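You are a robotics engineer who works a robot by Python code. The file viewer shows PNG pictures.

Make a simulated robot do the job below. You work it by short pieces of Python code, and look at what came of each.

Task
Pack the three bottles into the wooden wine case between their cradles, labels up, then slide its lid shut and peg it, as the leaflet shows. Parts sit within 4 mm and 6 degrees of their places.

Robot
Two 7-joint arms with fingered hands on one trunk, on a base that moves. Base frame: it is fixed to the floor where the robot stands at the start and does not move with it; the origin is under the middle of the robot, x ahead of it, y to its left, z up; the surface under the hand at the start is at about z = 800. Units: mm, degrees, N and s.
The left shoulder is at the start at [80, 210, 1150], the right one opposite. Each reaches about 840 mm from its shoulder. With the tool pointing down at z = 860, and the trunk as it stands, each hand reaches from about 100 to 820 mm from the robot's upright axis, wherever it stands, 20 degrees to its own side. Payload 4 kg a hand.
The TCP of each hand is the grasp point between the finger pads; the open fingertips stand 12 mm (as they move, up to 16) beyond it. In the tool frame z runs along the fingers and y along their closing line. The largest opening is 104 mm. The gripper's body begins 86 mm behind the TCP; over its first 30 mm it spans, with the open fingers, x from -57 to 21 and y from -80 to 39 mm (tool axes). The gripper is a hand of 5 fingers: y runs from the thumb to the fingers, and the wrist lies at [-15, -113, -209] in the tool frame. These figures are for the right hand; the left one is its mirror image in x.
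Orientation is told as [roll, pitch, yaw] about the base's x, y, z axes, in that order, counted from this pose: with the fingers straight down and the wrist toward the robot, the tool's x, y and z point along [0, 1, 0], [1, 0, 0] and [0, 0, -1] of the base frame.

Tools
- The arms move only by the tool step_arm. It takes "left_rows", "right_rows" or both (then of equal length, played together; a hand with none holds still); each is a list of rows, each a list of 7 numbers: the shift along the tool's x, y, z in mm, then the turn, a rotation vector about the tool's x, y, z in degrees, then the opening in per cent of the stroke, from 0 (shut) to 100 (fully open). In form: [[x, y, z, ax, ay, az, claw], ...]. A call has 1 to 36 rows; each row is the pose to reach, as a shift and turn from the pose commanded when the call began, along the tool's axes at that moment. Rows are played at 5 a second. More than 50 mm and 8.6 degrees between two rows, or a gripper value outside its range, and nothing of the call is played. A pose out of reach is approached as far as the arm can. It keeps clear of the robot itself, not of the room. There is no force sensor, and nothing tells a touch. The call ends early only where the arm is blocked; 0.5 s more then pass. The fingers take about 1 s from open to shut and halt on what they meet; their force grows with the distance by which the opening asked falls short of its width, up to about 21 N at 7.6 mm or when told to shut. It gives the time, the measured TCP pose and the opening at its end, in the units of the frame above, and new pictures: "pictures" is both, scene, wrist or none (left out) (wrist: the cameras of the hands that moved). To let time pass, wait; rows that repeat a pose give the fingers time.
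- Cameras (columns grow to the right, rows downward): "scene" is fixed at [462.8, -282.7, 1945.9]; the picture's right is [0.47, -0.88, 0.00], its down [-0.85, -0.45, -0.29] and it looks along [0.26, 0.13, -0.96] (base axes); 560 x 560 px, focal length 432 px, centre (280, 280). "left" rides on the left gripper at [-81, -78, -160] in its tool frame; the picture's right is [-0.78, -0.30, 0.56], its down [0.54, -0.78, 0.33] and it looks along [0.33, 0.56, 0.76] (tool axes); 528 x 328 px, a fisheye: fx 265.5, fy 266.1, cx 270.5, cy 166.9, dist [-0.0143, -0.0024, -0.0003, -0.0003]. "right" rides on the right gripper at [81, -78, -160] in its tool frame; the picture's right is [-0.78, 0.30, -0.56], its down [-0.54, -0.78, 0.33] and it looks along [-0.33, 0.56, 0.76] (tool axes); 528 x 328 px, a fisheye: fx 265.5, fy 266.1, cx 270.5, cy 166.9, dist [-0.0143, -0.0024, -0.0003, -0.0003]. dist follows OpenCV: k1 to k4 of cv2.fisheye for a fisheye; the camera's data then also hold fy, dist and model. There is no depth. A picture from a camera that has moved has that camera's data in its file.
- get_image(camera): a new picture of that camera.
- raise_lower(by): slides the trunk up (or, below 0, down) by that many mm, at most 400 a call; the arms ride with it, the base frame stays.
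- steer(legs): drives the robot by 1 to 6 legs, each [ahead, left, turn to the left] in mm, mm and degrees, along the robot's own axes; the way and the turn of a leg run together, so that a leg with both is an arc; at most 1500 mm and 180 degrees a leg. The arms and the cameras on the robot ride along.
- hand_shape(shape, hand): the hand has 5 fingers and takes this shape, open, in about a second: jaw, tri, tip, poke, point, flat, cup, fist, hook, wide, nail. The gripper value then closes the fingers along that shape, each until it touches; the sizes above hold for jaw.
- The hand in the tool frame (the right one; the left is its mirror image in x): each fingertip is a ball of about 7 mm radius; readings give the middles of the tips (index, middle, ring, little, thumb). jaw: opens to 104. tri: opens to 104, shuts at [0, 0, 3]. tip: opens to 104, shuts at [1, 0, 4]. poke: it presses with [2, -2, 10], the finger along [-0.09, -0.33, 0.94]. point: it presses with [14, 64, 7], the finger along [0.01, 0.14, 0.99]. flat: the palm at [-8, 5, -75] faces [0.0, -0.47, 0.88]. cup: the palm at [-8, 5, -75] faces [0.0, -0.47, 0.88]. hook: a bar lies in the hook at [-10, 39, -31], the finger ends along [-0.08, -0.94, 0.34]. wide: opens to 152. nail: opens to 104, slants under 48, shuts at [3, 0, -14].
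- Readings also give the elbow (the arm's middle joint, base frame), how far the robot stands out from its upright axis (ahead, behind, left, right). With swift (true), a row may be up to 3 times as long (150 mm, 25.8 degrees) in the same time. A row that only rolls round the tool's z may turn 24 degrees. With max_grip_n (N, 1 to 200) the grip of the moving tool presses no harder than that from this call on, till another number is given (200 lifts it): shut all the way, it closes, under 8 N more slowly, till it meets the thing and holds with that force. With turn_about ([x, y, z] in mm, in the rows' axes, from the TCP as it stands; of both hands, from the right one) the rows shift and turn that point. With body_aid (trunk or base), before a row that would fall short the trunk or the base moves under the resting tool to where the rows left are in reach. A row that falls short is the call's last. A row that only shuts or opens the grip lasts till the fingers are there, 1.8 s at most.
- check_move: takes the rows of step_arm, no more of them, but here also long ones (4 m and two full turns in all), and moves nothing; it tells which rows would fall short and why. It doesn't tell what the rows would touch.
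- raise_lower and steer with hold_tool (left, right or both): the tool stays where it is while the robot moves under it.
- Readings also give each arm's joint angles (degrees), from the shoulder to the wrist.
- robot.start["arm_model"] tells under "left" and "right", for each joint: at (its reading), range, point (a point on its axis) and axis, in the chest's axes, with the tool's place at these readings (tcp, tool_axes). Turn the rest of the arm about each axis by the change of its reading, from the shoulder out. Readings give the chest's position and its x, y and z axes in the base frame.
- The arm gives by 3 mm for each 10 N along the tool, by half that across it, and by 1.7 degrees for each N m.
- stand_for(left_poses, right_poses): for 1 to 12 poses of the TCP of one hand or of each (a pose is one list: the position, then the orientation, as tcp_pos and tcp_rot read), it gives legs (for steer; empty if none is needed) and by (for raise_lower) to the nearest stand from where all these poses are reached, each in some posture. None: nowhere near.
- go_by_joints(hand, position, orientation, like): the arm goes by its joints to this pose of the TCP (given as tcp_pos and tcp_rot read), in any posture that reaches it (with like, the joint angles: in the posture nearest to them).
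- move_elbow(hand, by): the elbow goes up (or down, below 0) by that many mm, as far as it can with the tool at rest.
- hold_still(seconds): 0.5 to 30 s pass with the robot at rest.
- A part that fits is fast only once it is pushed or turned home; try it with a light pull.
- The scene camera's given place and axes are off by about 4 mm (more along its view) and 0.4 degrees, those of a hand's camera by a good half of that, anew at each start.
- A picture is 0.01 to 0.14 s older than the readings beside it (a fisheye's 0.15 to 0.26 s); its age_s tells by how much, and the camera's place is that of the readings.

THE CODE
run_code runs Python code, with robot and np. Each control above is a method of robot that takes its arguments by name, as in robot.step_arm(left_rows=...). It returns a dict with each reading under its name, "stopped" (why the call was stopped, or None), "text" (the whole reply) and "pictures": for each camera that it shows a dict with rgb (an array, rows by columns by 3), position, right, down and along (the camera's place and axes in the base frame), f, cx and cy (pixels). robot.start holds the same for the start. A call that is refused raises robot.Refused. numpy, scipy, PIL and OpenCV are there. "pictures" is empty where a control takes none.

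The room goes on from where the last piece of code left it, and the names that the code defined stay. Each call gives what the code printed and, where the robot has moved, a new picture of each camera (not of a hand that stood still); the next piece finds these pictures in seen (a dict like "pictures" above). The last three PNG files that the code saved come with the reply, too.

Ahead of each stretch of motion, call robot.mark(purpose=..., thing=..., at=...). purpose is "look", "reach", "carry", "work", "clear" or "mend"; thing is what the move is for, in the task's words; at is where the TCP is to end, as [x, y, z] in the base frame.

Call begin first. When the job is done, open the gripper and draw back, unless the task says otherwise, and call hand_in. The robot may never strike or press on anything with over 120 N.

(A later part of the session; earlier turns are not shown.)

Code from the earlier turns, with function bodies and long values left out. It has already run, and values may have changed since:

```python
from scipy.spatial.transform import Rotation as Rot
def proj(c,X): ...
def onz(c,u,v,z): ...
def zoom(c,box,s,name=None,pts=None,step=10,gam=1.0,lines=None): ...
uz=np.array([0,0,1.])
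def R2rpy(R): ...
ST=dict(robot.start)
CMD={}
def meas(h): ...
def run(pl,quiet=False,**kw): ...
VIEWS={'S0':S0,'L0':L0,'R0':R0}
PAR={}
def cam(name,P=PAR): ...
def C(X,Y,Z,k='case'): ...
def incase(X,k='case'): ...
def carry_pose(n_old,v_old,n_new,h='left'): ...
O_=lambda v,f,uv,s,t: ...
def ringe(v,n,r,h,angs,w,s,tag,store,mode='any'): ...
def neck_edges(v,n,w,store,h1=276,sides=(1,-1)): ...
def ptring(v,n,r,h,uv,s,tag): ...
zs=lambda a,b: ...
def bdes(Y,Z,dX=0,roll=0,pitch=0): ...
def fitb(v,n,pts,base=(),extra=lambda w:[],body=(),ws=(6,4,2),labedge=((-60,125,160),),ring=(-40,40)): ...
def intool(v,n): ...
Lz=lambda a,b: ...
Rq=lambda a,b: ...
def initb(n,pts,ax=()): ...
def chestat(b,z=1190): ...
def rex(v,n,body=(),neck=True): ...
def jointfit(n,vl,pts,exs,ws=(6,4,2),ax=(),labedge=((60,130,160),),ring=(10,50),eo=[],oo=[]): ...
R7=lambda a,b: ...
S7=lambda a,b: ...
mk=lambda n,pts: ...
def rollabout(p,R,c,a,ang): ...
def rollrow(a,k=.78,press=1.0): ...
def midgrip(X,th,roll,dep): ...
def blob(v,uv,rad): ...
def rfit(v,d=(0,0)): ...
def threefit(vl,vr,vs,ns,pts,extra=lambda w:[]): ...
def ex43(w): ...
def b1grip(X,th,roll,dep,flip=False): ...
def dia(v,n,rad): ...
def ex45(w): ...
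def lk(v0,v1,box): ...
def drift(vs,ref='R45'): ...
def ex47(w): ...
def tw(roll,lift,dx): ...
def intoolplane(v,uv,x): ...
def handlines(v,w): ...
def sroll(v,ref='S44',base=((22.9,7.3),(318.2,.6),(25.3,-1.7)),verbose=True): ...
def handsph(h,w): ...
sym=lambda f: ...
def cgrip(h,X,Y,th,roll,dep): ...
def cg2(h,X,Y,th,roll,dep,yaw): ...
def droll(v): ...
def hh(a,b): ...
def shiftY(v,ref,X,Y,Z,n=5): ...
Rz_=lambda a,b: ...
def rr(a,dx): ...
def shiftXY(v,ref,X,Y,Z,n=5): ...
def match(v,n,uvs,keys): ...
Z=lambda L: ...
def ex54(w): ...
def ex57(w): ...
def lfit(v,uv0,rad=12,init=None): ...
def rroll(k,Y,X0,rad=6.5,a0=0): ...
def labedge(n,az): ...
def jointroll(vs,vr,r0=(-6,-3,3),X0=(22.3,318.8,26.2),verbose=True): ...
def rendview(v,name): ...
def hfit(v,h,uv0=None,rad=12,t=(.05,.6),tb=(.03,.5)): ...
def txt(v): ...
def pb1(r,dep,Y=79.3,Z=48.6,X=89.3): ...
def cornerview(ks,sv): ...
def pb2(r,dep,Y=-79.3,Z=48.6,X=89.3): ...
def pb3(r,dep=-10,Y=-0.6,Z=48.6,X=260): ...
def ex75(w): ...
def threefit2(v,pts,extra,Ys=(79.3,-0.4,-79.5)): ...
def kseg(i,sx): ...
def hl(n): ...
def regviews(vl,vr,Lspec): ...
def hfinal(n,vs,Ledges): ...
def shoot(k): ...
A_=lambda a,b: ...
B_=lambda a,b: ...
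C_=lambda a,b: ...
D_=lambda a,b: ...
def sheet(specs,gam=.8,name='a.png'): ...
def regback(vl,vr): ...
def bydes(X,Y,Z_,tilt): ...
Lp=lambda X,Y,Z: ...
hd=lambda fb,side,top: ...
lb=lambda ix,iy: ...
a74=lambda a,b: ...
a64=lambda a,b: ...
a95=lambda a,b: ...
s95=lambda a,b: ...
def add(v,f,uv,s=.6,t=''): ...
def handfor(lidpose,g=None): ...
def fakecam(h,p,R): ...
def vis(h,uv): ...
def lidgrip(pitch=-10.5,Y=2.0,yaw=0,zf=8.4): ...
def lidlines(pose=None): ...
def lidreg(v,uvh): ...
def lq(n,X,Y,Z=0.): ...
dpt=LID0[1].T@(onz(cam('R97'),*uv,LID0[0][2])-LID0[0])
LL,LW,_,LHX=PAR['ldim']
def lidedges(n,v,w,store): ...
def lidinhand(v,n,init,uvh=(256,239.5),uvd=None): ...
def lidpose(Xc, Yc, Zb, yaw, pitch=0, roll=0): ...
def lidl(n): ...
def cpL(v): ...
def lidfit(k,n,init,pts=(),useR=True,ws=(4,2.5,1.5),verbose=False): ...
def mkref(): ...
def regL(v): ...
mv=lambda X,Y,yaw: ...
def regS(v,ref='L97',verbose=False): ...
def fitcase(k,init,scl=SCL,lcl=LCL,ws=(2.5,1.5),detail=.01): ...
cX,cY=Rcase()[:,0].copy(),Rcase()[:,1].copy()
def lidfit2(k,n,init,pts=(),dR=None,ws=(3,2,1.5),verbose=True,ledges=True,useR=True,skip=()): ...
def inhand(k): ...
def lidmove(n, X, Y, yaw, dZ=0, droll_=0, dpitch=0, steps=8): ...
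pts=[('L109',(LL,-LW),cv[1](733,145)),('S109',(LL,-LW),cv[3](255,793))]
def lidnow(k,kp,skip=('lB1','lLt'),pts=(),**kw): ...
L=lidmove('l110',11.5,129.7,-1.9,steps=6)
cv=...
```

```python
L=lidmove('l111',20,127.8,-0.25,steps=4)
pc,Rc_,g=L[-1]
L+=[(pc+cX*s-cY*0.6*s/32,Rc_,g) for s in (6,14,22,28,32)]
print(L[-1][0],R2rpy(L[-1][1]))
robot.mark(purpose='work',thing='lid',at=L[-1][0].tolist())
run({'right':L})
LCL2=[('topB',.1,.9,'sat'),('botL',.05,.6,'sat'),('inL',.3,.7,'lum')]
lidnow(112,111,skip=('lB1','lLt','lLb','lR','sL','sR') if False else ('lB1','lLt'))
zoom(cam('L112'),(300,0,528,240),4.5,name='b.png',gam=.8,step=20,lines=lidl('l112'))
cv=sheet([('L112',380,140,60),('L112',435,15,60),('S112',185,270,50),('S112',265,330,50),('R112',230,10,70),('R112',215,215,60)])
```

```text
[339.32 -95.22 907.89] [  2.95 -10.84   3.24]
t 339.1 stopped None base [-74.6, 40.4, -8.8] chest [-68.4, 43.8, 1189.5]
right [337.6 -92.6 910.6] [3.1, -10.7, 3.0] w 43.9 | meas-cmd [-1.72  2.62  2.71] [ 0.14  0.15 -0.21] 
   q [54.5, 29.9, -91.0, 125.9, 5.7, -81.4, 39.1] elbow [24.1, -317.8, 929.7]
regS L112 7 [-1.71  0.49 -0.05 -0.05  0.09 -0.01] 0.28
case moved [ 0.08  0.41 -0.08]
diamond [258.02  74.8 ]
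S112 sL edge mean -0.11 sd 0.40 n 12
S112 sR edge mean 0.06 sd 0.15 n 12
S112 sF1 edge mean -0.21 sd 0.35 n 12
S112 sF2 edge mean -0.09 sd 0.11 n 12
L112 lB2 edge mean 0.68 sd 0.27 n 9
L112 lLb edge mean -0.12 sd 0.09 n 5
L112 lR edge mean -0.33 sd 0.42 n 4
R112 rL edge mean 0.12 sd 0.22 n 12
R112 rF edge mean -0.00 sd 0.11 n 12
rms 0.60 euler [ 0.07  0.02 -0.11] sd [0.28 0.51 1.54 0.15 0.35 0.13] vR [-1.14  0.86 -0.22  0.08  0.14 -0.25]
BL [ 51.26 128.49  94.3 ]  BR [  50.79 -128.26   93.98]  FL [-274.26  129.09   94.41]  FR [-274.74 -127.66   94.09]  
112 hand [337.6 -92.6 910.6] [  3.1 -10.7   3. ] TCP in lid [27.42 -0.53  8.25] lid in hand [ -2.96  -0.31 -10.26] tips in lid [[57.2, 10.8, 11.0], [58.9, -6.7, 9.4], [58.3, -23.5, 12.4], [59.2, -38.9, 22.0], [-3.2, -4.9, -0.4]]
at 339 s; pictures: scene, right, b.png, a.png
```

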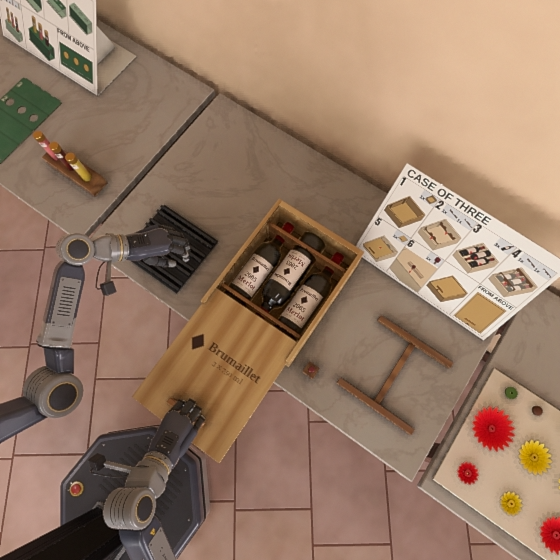

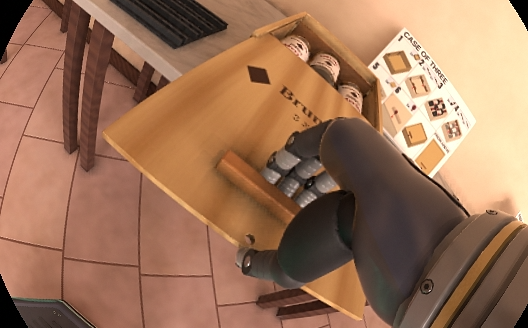

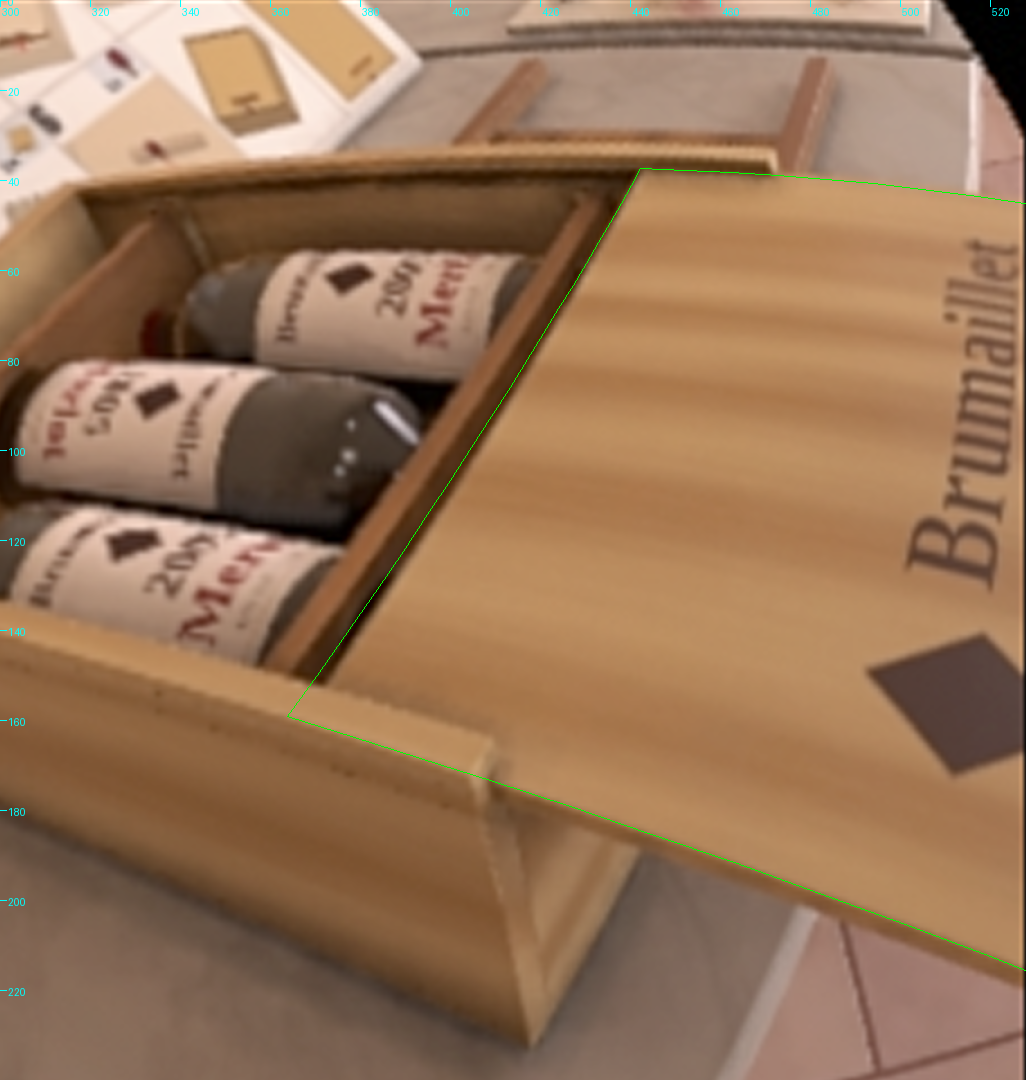

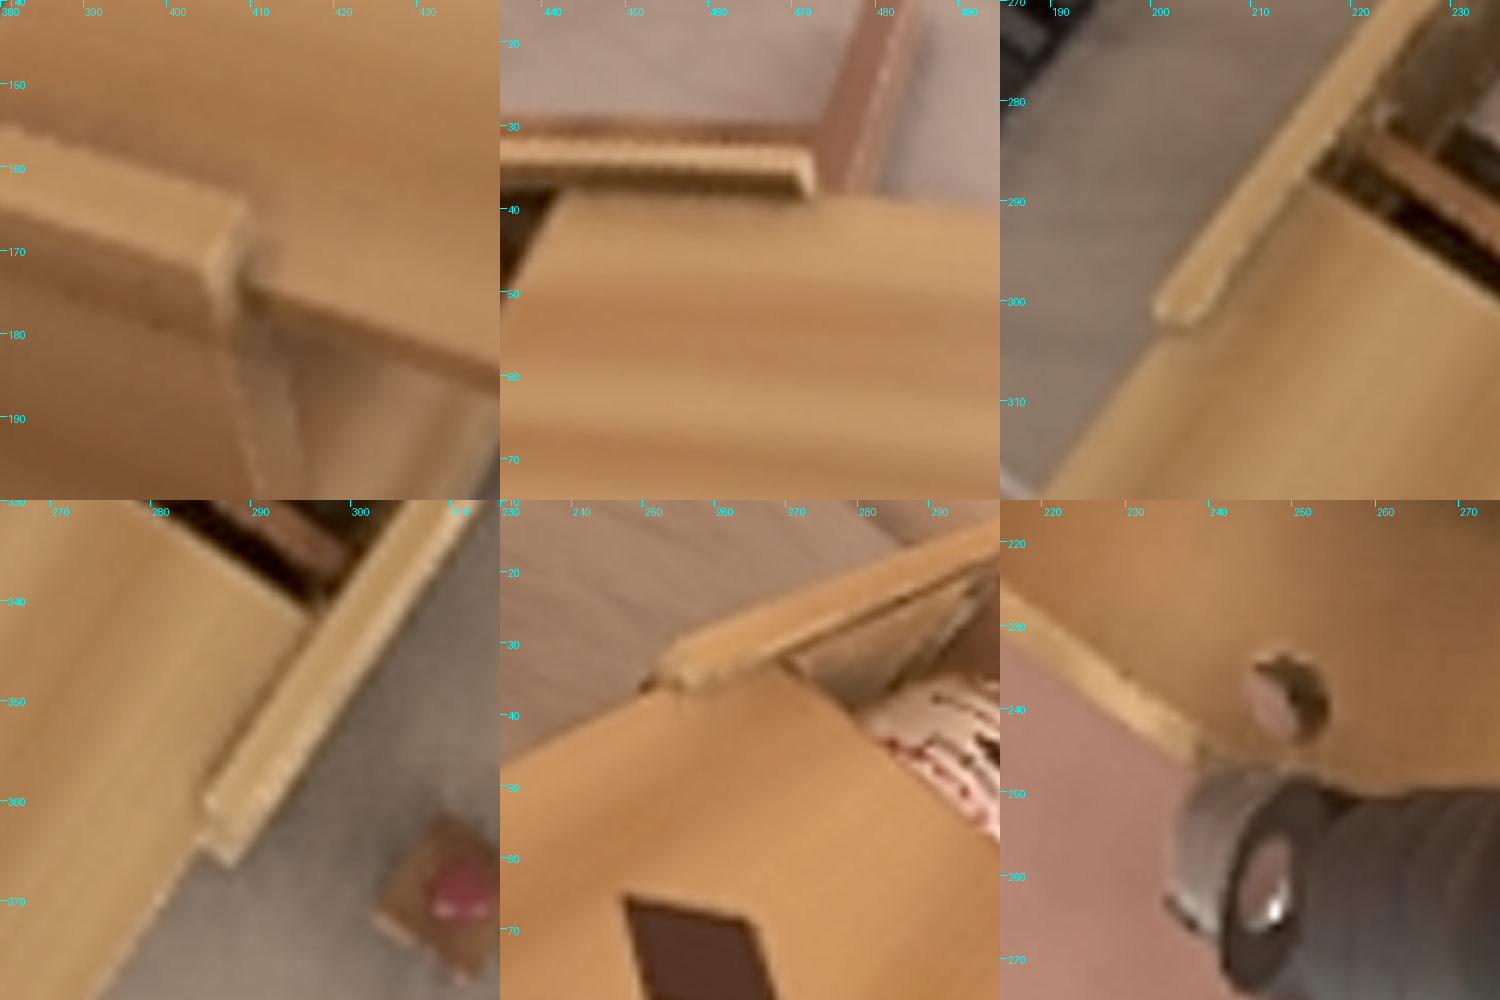

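```python
print(incase(meas('right')[0]),incase(CMD['right'][0]))
def push(d,n,dy=0,dz=0):
    pc,Rc_,g=CMD['right']; L=[]
    for i in range(1,n+1):
        s=i/n; s=.5*s+.5*s*s*(3-2*s)
        L.append((pc+s*(cX*d+cY*dy+uz*dz),Rc_,g))
    r=run({'right':L},quiet=True); m=incase(meas('right')[0]); e=m-incase(CMD['right'][0])
    print('tcp in case',m,'meas-cmd',e,'rot',np.degrees(Rot.from_matrix(meas('right')[1]@CMD['right'][1].T).as_rotvec()).round(2),'w',ST['right_width'],r['stopped']); return e
e0=incase(meas('right')[0])-incase(CMD['right'][0])
robot.mark(purpose='work',thing='lid',at=(CMD['right'][0]+cX*120).tolist())
e=push(20,4,dy=-.3)
if e[0]>e0[0]-1.3:
    e=push(100,9)
shoot(113); regS('L113')
LCL=[('topB',.1,.9,'sat'),('botL',.05,.6,'sat')]; SCL=[('topB', 0.05, 0.9, 'sat'),('topL',.05,.9,'sat'),('botR',.05,.8,'sat')]
print('case moved',fitcase(113,PAR['case'],SCL,LCL,detail=0)-fitcase(112,PAR['case'],SCL,LCL,detail=0))
print(blob('R113',blob('R113',(258,75),17),16))
zoom(cam('L113'),(220,0,528,260),4,name='b.png',gam=.8,step=20)
```

```text
[-247.08    0.12  108.37] [-245.07   -2.29  105.66]
tcp in case [-227.47    1.18  108.87] meas-cmd [-2.4   3.77  3.21] rot [ 0.14  0.15 -0.21] w 43.9 None
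tcp in case [-126.62    1.36  107.77] meas-cmd [-1.56  3.95  2.11] rot [ 0.25 -0.04  0.01] w 43.5 None
regS L113 7 [-1.59  0.52 -0.25 -0.07  0.11 -0.01] 0.33
case moved [ 0.02 -0.05  0.  ]
(np.float64(259.4143208440202), np.float64(74.96416615986675))
at 342 s; pictures: scene, right, b.png
```

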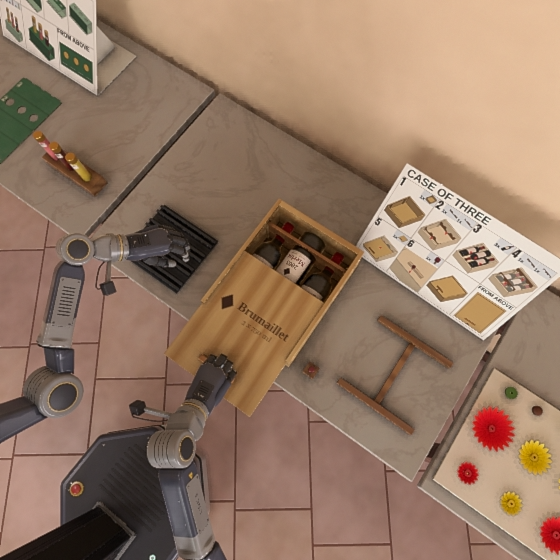

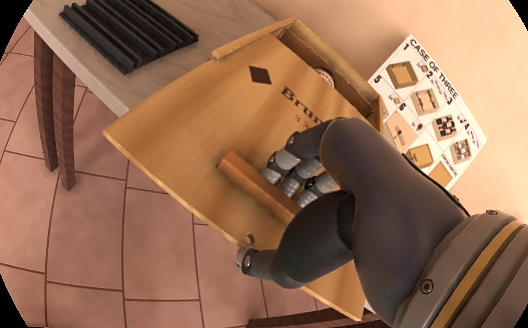

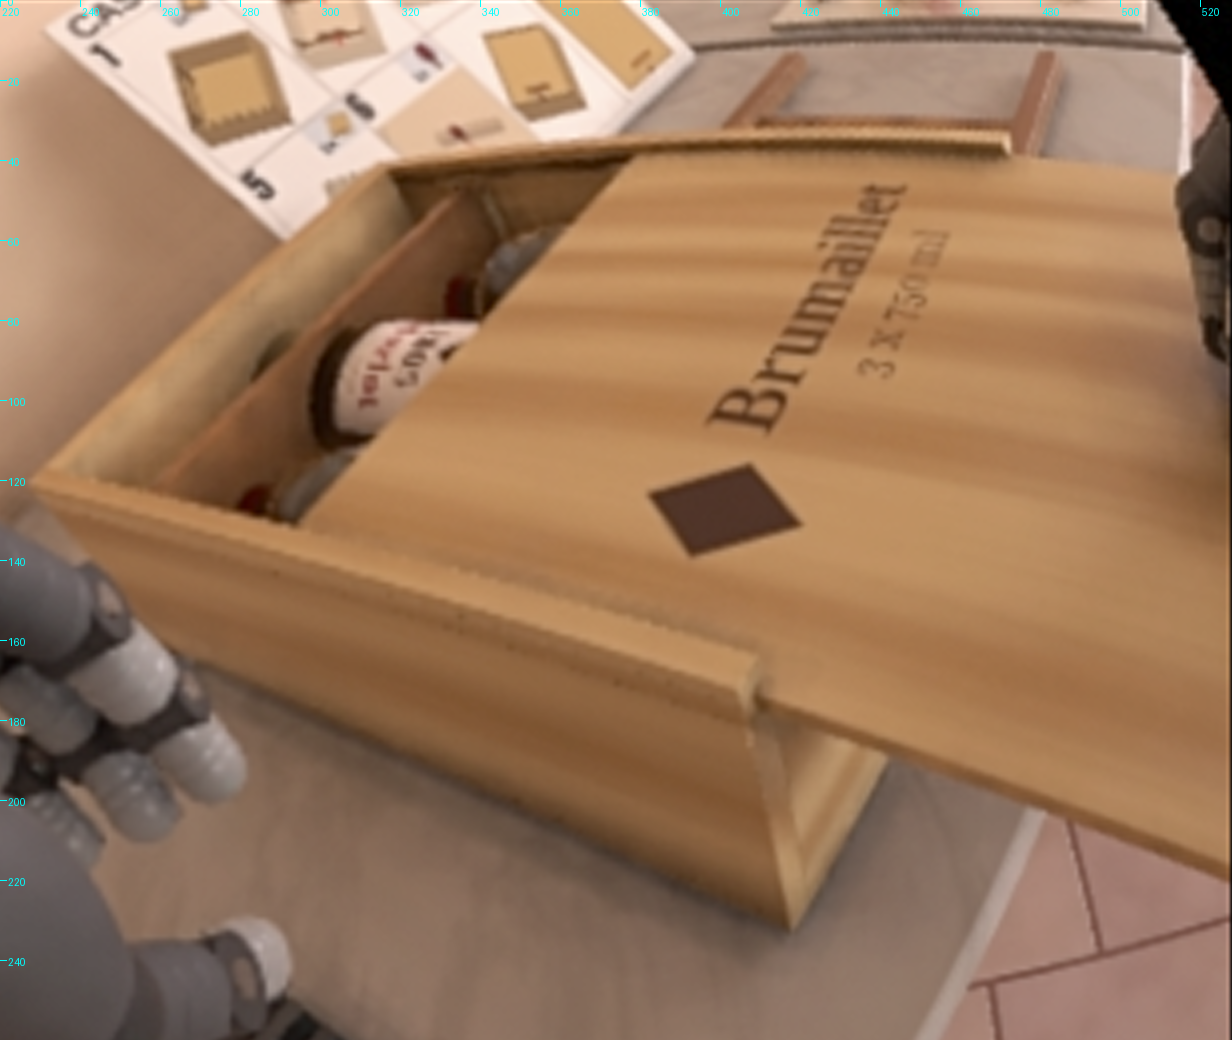

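```python
robot.mark(purpose='work',thing='lid',at=(CMD['right'][0]+cX*147).tolist())
e0=e.copy()
e=push(104,9,dy=-.7,dz=.6)
if e[0]>e0[0]-1.4:
    e=push(43,5)
shoot(114); regS('L114')
print('case moved',fitcase(114,PAR['case'],SCL,LCL,detail=0)-fitcase(112,PAR['case'],SCL,LCL,detail=0))
print(blob('R114',blob('R114',(258,75),17),16))
zoom(cam('L114'),(220,0,528,260),4,name='b.png',gam=.8,step=20)
zoom(cam('R114'),(60,0,400,328),3.4,name='c.png',gam=.8,step=20)
zoom(cam('S114'),(170,170,400,440),4.0,name='a.png',gam=.8)
```

```text
tcp in case [-22.66   0.7  108.87] meas-cmd [-1.59  3.99  2.61] rot [0.44 0.07 0.15] w 43.8 None
tcp in case [ 20.29   1.03 108.07] meas-cmd [-1.65  4.32  1.81] rot [0.34 0.16 0.13] w 43.8 None
regS L114 7 [-1.31  0.48 -0.4  -0.09  0.09 -0.01] 0.39
case moved [0.6  0.26 0.02]
(np.float64(260.11521766362216), np.float64(76.11198252808958))
at 346 s; pictures: scene, right, b.png, c.png, a.png
```

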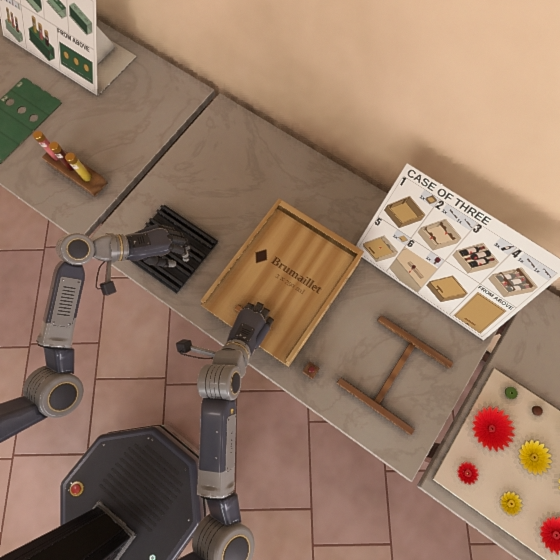

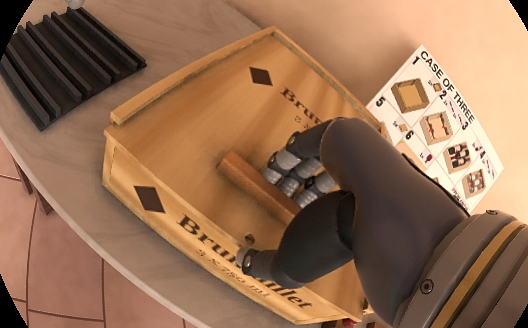

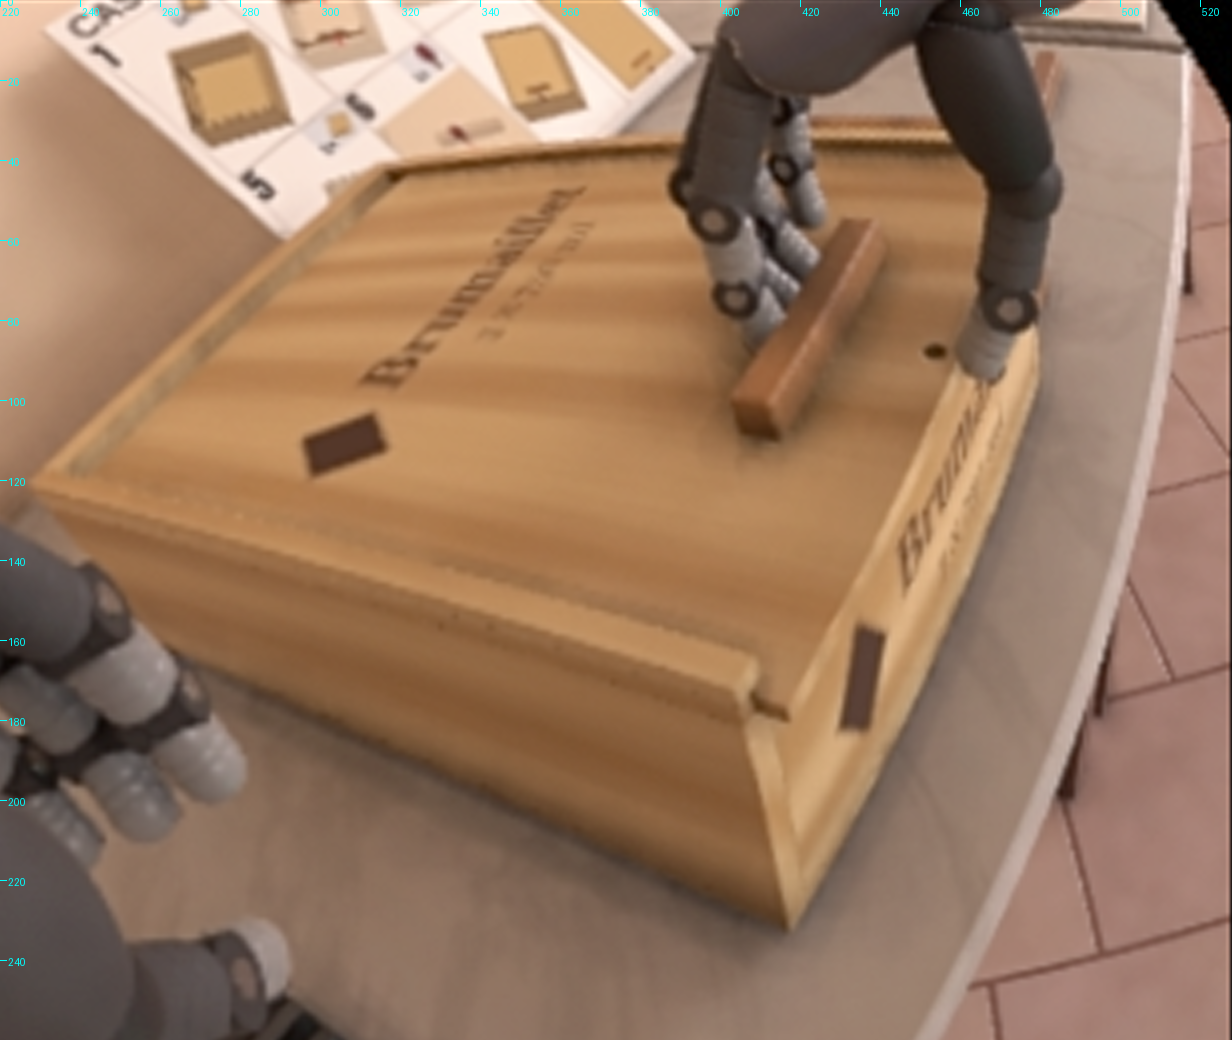

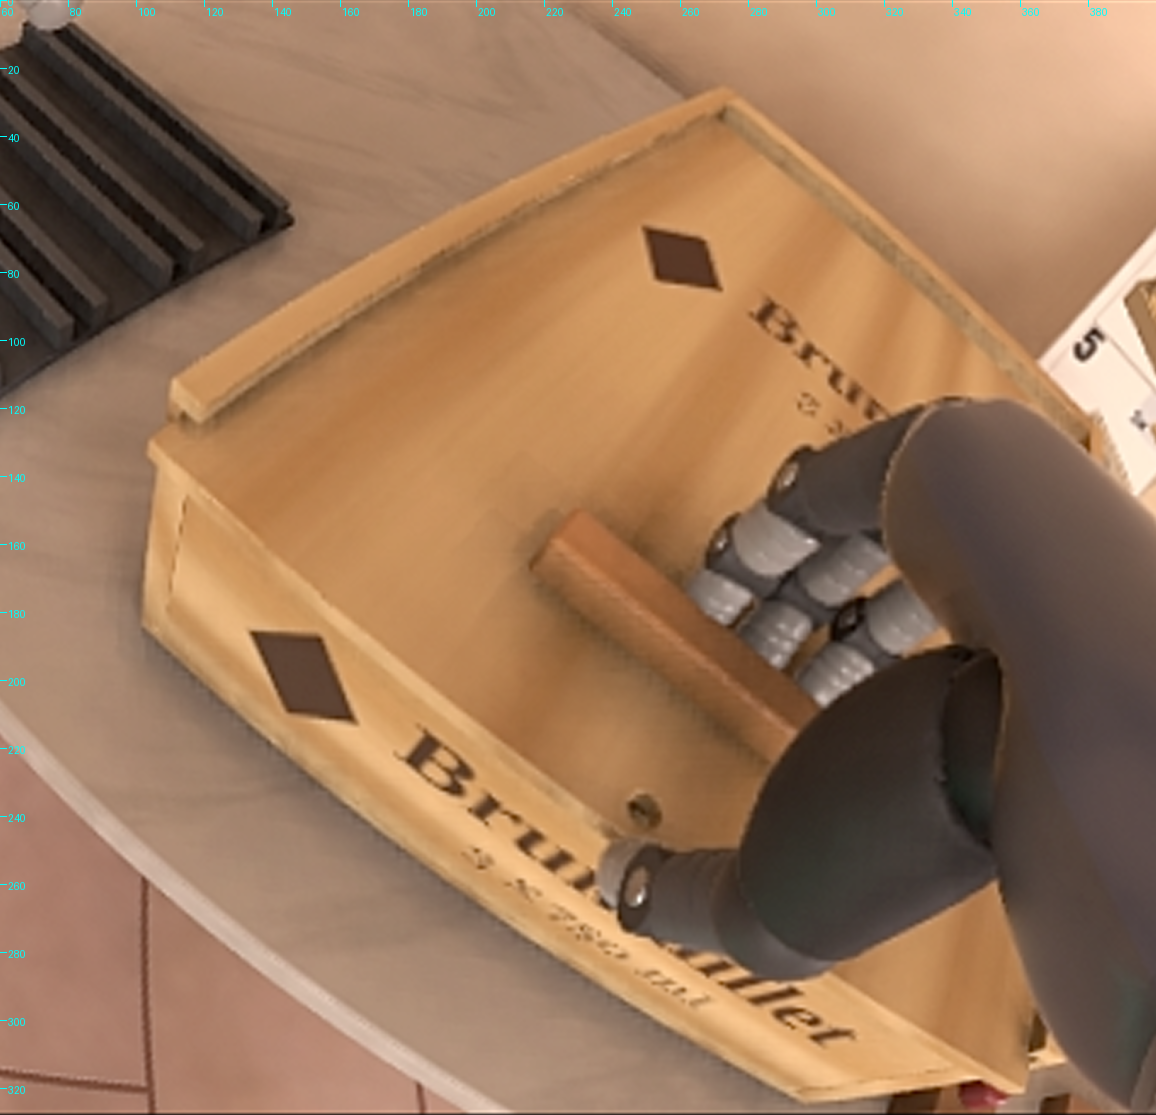

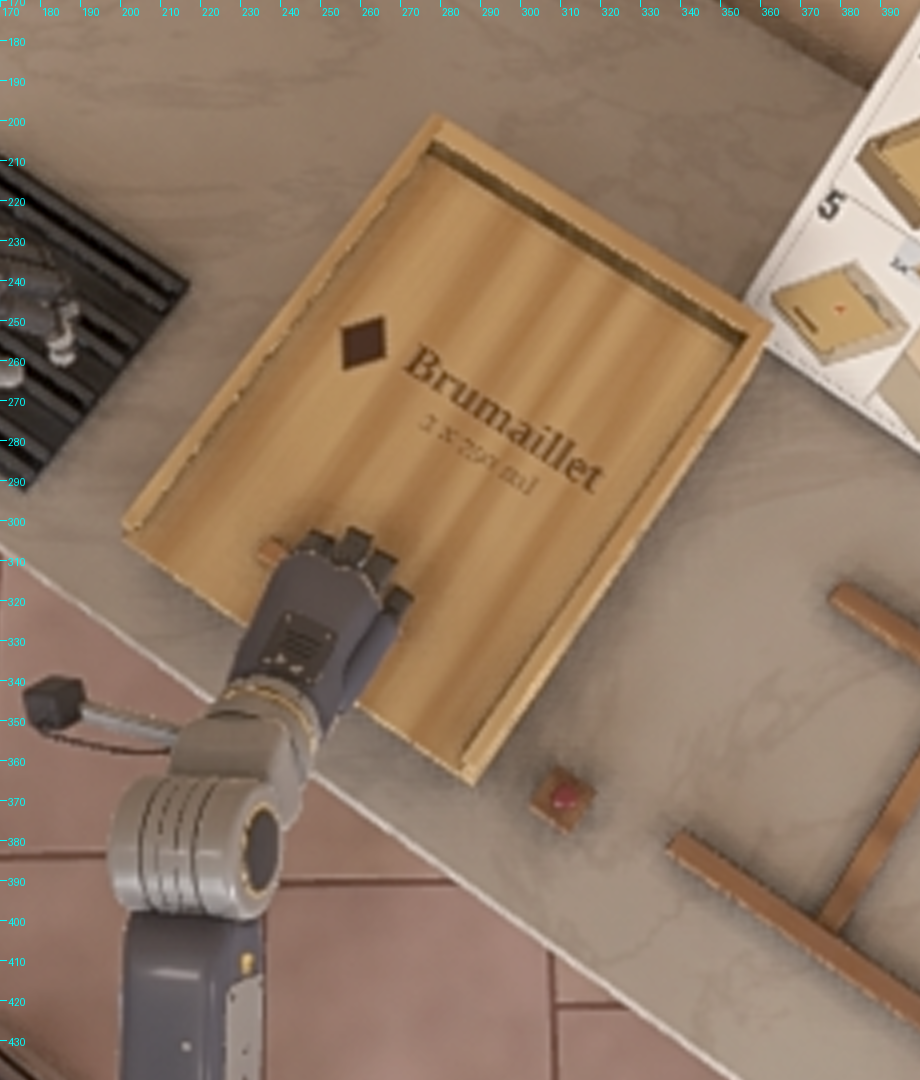

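```python
print(PAR['holeX'],LHX)
zl=C(0,0,100.8)[2]
for v,uv in (('L114',(453.6,87.5)),('R114',(249.5,238))):
    b=blob(v,uv,5 if v[0]=='L' else 7); print(v,b,incase(np.ravel(onz(cam(v),b[0],b[1],zl))))
for v in ('L114','S114'):
    b=blob(v,blob(v,(306,111) if v[0]=='L' else (261,255),13),12); print(v,'diamond',incase(np.ravel(onz(cam(v),b[0],b[1],zl)))-np.r_[dpt[:2],0])
# the wall's hole as the left camera saw it before the lid came
b=blob('L110',(447.3,90.3),3); print('wall hole L110',b,incase(np.ravel(onz(cam('L110'),b[0],b[1],C(0,0,94.8)[2]))))
b=blob('L103',proj(cam('L103'),C(8,0,94.8,'cold')),4); print('wall hole L103',b,incase(np.ravel(onz(cam('L103'),b[0],b[1],C(0,0,94.8)[2])),'cold'))
cv=sheet([('L114',390,155,40),('L114',435,68,40),('R114',95,100,45),('R114',225,215,45),('L110',428,70,40),('R114',290,290,80)])
```

```text
[8.16] 7.530892661182731
L114 (np.float64(454.34341234609263), np.float64(87.81166166106279)) [ -1.23   1.96 100.8 ]
R114 (np.float64(249.65877472193407), np.float64(239.01498515789848)) [  0.92   1.1  100.8 ]
L114 diamond [ -8.84   1.05 100.8 ]
S114 diamond [ -6.41   2.11 100.8 ]
wall hole L110 (np.float64(447.1458206896552), np.float64(90.34918620689655)) [ 8.96  0.15 94.8 ]
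wall hole L103 (np.float64(449.28901734104045), np.float64(102.04046242774568)) [ 6.26  5.54 94.8 ]
at 346 s; pictures: a.png
```

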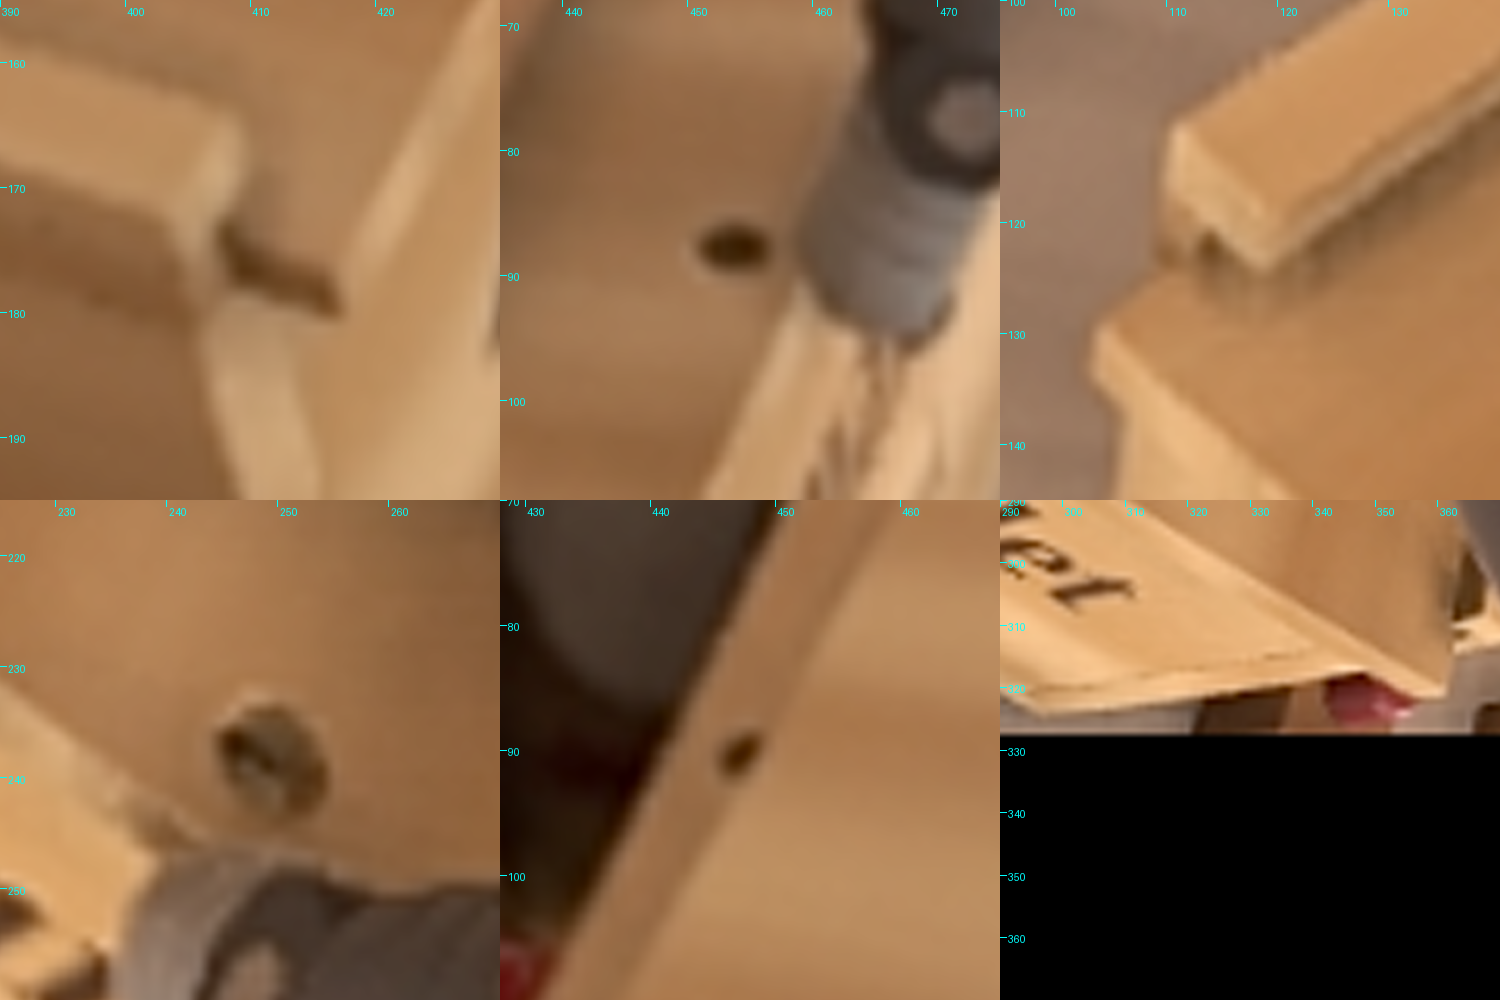

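```python
robot.mark(purpose='work',thing='lid',at=(CMD['right'][0]+cX*8).tolist())
e=push(8,3,dy=-.4,dz=.3)
shoot(115); regS('L115')
print('case moved',fitcase(115,PAR['case'],SCL,LCL,detail=0)-fitcase(112,PAR['case'],SCL,LCL,detail=0))
def lidpos(k):
    for v in ('L%d'%k,'R%d'%k):
        try:
            uv=proj(cam(v),C(8,0.5,100.8)); b=blob(v,blob(v,uv,6),5 if v[0]=='L' else 7); print(v,np.round(b,1),incase(np.ravel(onz(cam(v),b[0],b[1],zl))))
        except Exception as ex: print(v,ex)
    for v in ('L%d'%k,'S%d'%k):
        b=blob(v,blob(v,proj(cam(v),C(dpt[0],dpt[1],100.8)),13),12); print(v,'diamond',incase(np.ravel(onz(cam(v),b[0],b[1],zl)))-np.r_[dpt[:2],0])
lidpos(115)
cv=sheet([('L115',390,155,40),('L115',430,68,40),('R115',95,100,45),('R115',225,215,45),('S115',270,195,40),('S115',270,345,40)])
```

```text
tcp in case [ 28.02   1.22 107.97] meas-cmd [-1.92  4.91  1.41] rot [0.34 0.16 0.23] w 43.7 None
regS L115 7 [-1.19  0.69 -0.49 -0.12  0.14 -0.02] 0.51
case moved [0.66 0.35 0.05]
L115 [447.7  86.4] [  7.55   1.62 100.8 ]
R115 [249.7 238.6] [  9.22   2.27 100.8 ]
L115 diamond [  0.1    0.82 100.8 ]
S115 diamond [  2.45   1.86 100.8 ]
at 347 s; pictures: scene, right, a.png
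```

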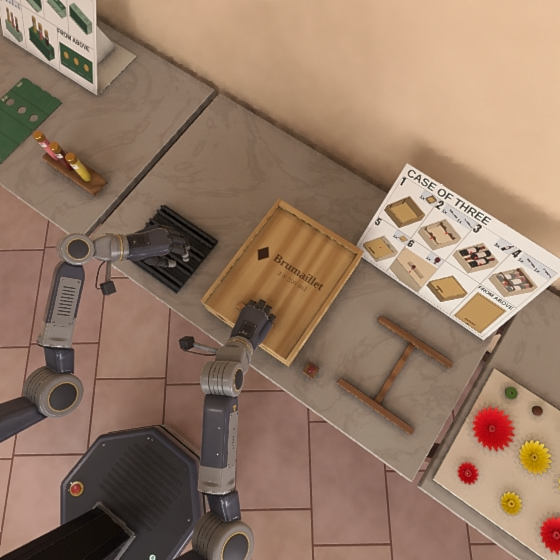

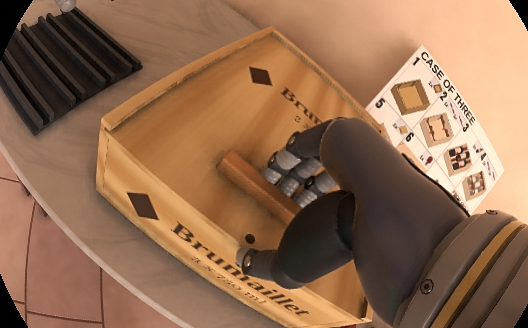

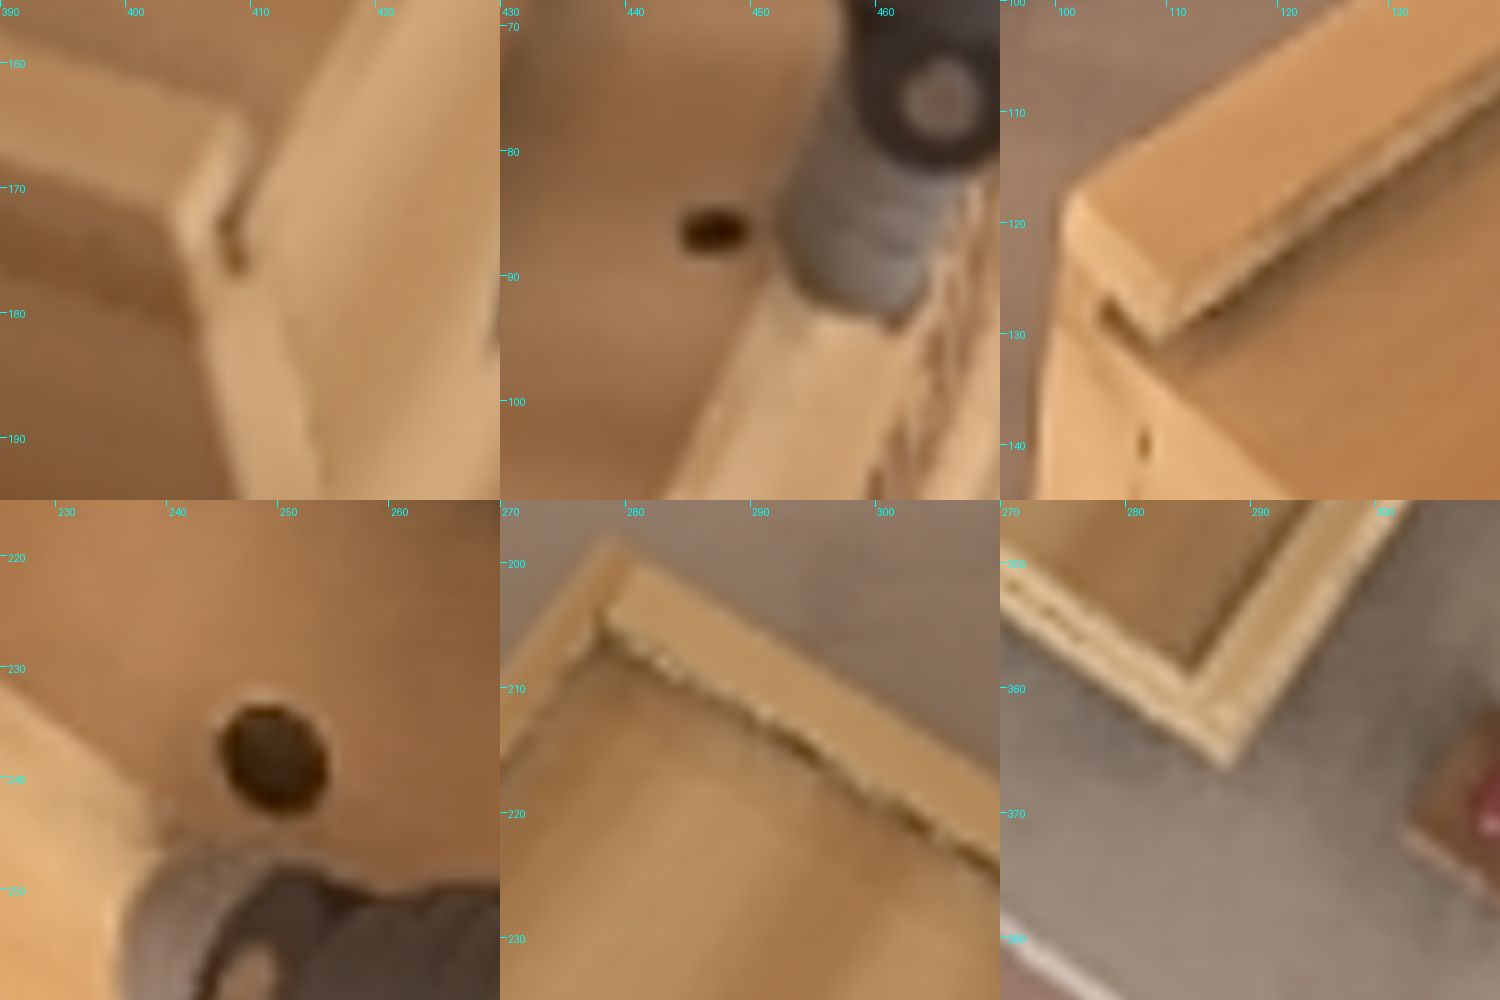

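```python
robot.mark(purpose='work',thing='lid',at=(CMD['right'][0]+cX*1.5).tolist())
e=push(1.5,2,dy=-.4,dz=0)
shoot(116); regS('L116')
print('case moved',fitcase(116,PAR['case'],SCL,LCL,detail=0)-fitcase(112,PAR['case'],SCL,LCL,detail=0))
lidpos(116)
for nm,box in (('lid diamond',(290,98,322,122)),('handle',(400,92,425,112)),('front diamond',(426,152,446,186)),('wall corner',(405,215,430,238)),('back corner',(224,112,245,130))):
    print(nm,lk('L115','L116',box))
cv=sheet([('L116',390,155,40),('L116',430,68,40),('R116',95,100,45),('R116',225,215,45),('S116',270,195,40),('S116',270,345,40)])
```

```text
tcp in case [ 28.22   1.24 107.97] meas-cmd [-3.22  5.33  1.41] rot [0.34 0.06 0.23] w 43.8 None
regS L116 7 [-1.33  0.85 -0.36 -0.06  0.12  0.01] 0.41
case moved [0.8  0.19 0.07]
L116 [446.4  86.5] [  9.18   1.6  100.8 ]
R116 [249.4 238.6] [  9.35   2.44 100.8 ]
L116 diamond [  2.04   0.87 100.8 ]
S116 diamond [  2.58   1.85 100.8 ]
lid diamond (array([-0.85, -0.03], dtype=float32), 0.9996319908930493)
handle (array([-1.5 ,  0.16], dtype=float32), 0.9929040463961692)
front diamond (array([-0.04,  0.05], dtype=float32), 0.9997424286236296)
wall corner (array([-0.07,  0.06], dtype=float32), 0.9989353024090959)
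back corner (array([0.37, 0.28], dtype=float32), 0.9807368571684751)
at 348 s; pictures: scene, a.png
```

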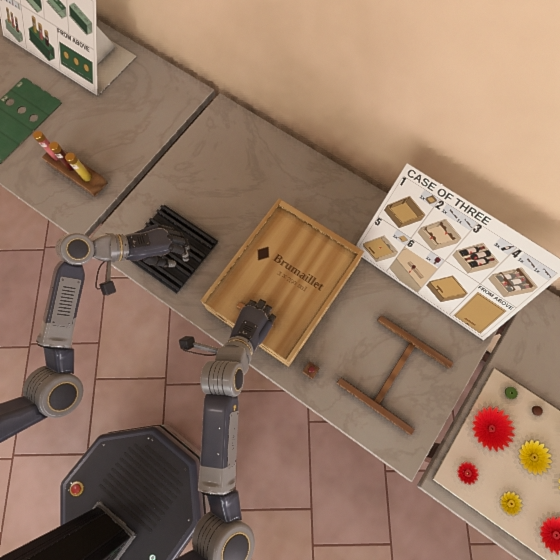

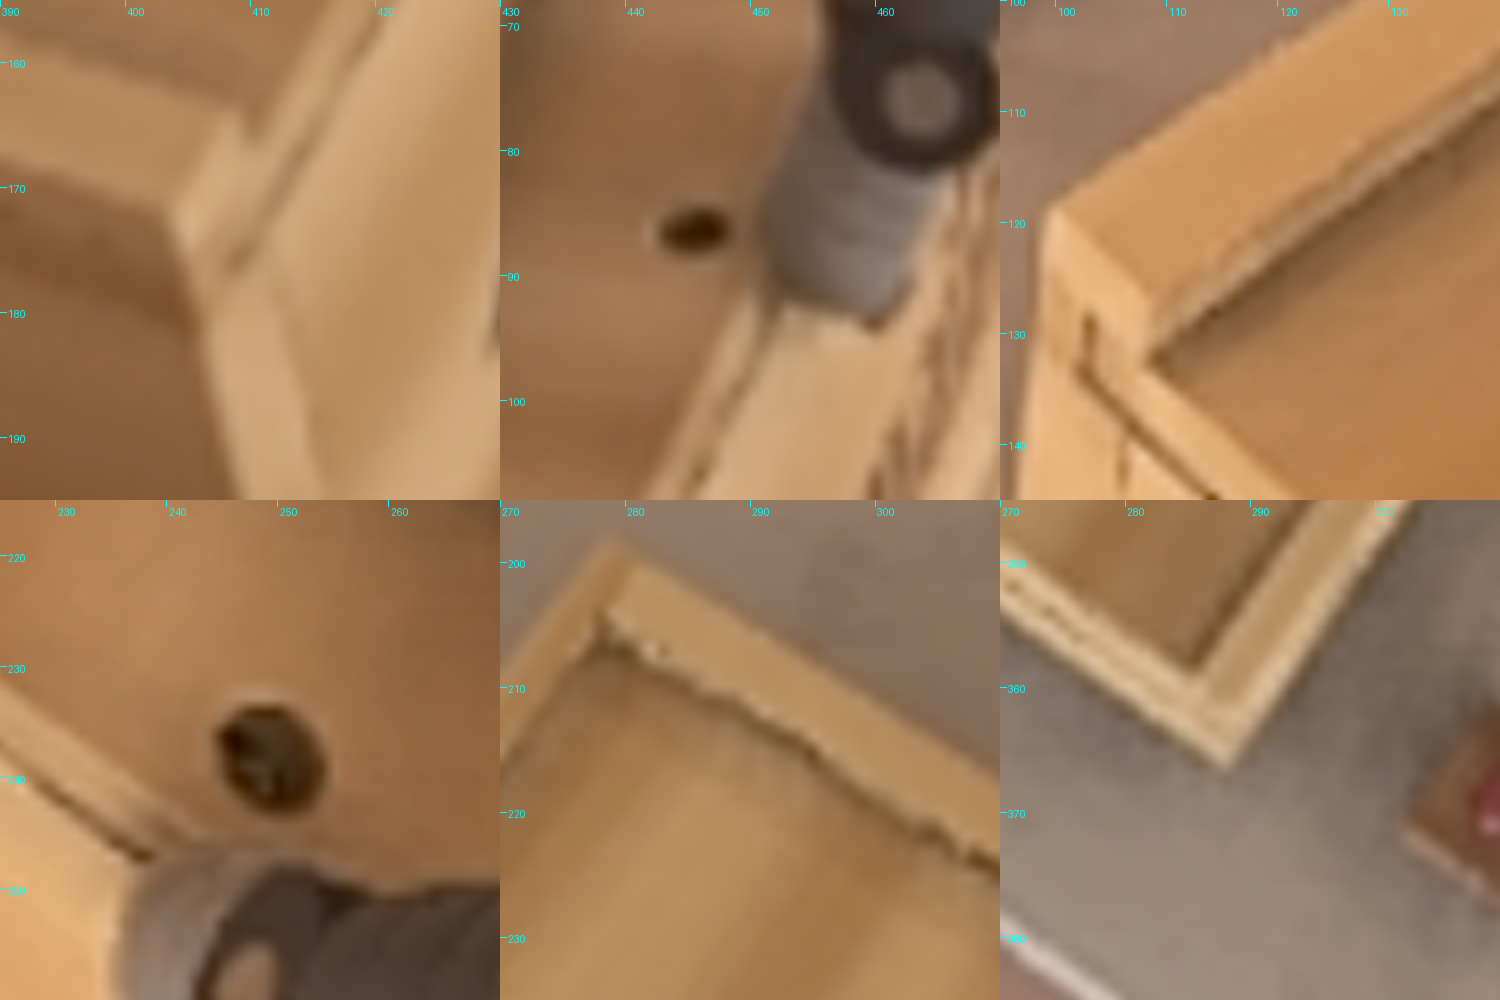

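```python
PG=np.array([586.8,-308,830.])
res=[]
for v in VIEWS:
    if 'hand' not in VIEWS[v]: continue
    try: c=cam(v)
    except Exception: continue
    d=PG-c['position']
    if d@c['along']<=0: continue
    uv=proj(c,PG)
    if 8<uv[0]<520 and 8<uv[1]<320: res.append((float(np.linalg.norm(d).round(0)),v,np.round(uv).tolist(),(-d).round(0).tolist()))
res.sort(key=lambda r:r[0])
for r in res[:40]: print(r)
sp=['R97','R98','L96','L83','L87','L86']
cv=sheet([(v,)+tuple(np.round(proj(cam(v),PG)-35))+(70,) for v in sp],gam=.75)
```

```text
(216.0, 'R98', [86.0, 60.0], [-142.0, -82.0, 141.0])
(218.0, 'R99', [85.0, 58.0], [-143.0, -85.0, 141.0])
(226.0, 'R100', [81.0, 66.0], [-142.0, -87.0, 153.0])
(226.0, 'R101', [81.0, 66.0], [-142.0, -87.0, 153.0])
(226.0, 'R102', [81.0, 66.0], [-142.0, -87.0, 153.0])
(242.0, 'R97', [85.0, 84.0], [-148.0, -82.0, 173.0])
(253.0, 'L86', [503.0, 113.0], [-32.0, 130.0, 215.0])
(268.0, 'L10', [520.0, 113.0], [-37.0, 158.0, 214.0])
(279.0, 'L85', [497.0, 128.0], [-33.0, 130.0, 245.0])
(292.0, 'L61', [340.0, 125.0], [-18.0, 263.0, 125.0])
(292.0, 'L87', [494.0, 135.0], [-32.0, 129.0, 260.0])
(293.0, 'L49', [333.0, 118.0], [-22.0, 256.0, 140.0])
(295.0, 'L9', [513.0, 132.0], [-36.0, 158.0, 246.0])
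(299.0, 'L8', [509.0, 138.0], [-36.0, 168.0, 245.0])
(306.0, 'L60', [349.0, 139.0], [-21.0, 268.0, 146.0])
(307.0, 'L84', [491.0, 141.0], [-32.0, 130.0, 276.0])
(309.0, 'L73', [349.0, 136.0], [-19.0, 272.0, 145.0])
(311.0, 'L74', [341.0, 129.0], [-22.0, 264.0, 164.0])
(311.0, 'L83', [494.0, 156.0], [-33.0, 128.0, 281.0])
(322.0, 'L33', [302.0, 310.0], [231.0, 130.0, 183.0])
(323.0, 'L7', [500.0, 146.0], [-35.0, 172.0, 271.0])
(323.0, 'L34', [296.0, 312.0], [235.0, 132.0, 178.0])
(326.0, 'L3', [507.0, 142.0], [-32.0, 151.0, 287.0])
(333.0, 'L96', [497.0, 85.0], [-53.0, 190.0, 268.0])
(337.0, 'L6', [494.0, 149.0], [-38.0, 176.0, 285.0])
(343.0, 'L64', [353.0, 138.0], [-23.0, 266.0, 215.0])
(389.0, 'L32', [311.0, 263.0], [227.0, 140.0, 284.0])
(390.0, 'R28', [456.0, 109.0], [287.0, 217.0, 152.0])
(393.0, 'R1', [126.0, 186.0], [-73.0, -80.0, 378.0])
(393.0, 'R4', [126.0, 186.0], [-74.0, -79.0, 378.0])
(393.0, 'R5', [126.0, 186.0], [-74.0, -79.0, 378.0])
(393.0, 'R6', [126.0, 186.0], [-75.0, -79.0, 377.0])
(393.0, 'R7', [126.0, 186.0], [-74.0, -80.0, 378.0])
(393.0, 'R11', [125.0, 186.0], [-73.0, -81.0, 378.0])
(393.0, 'R12', [124.0, 185.0], [-73.0, -82.0, 378.0])
(394.0, 'R3', [126.0, 186.0], [-74.0, -80.0, 378.0])
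(394.0, 'R8', [126.0, 186.0], [-74.0, -80.0, 378.0])
(394.0, 'R9', [126.0, 186.0], [-74.0, -81.0, 378.0])
(394.0, 'R27', [456.0, 108.0], [288.0, 219.0, 155.0])
(411.0, 'R14', [203.0, 235.0], [-86.0, -57.0, 397.0])
at 348 s; pictures: a.png
```

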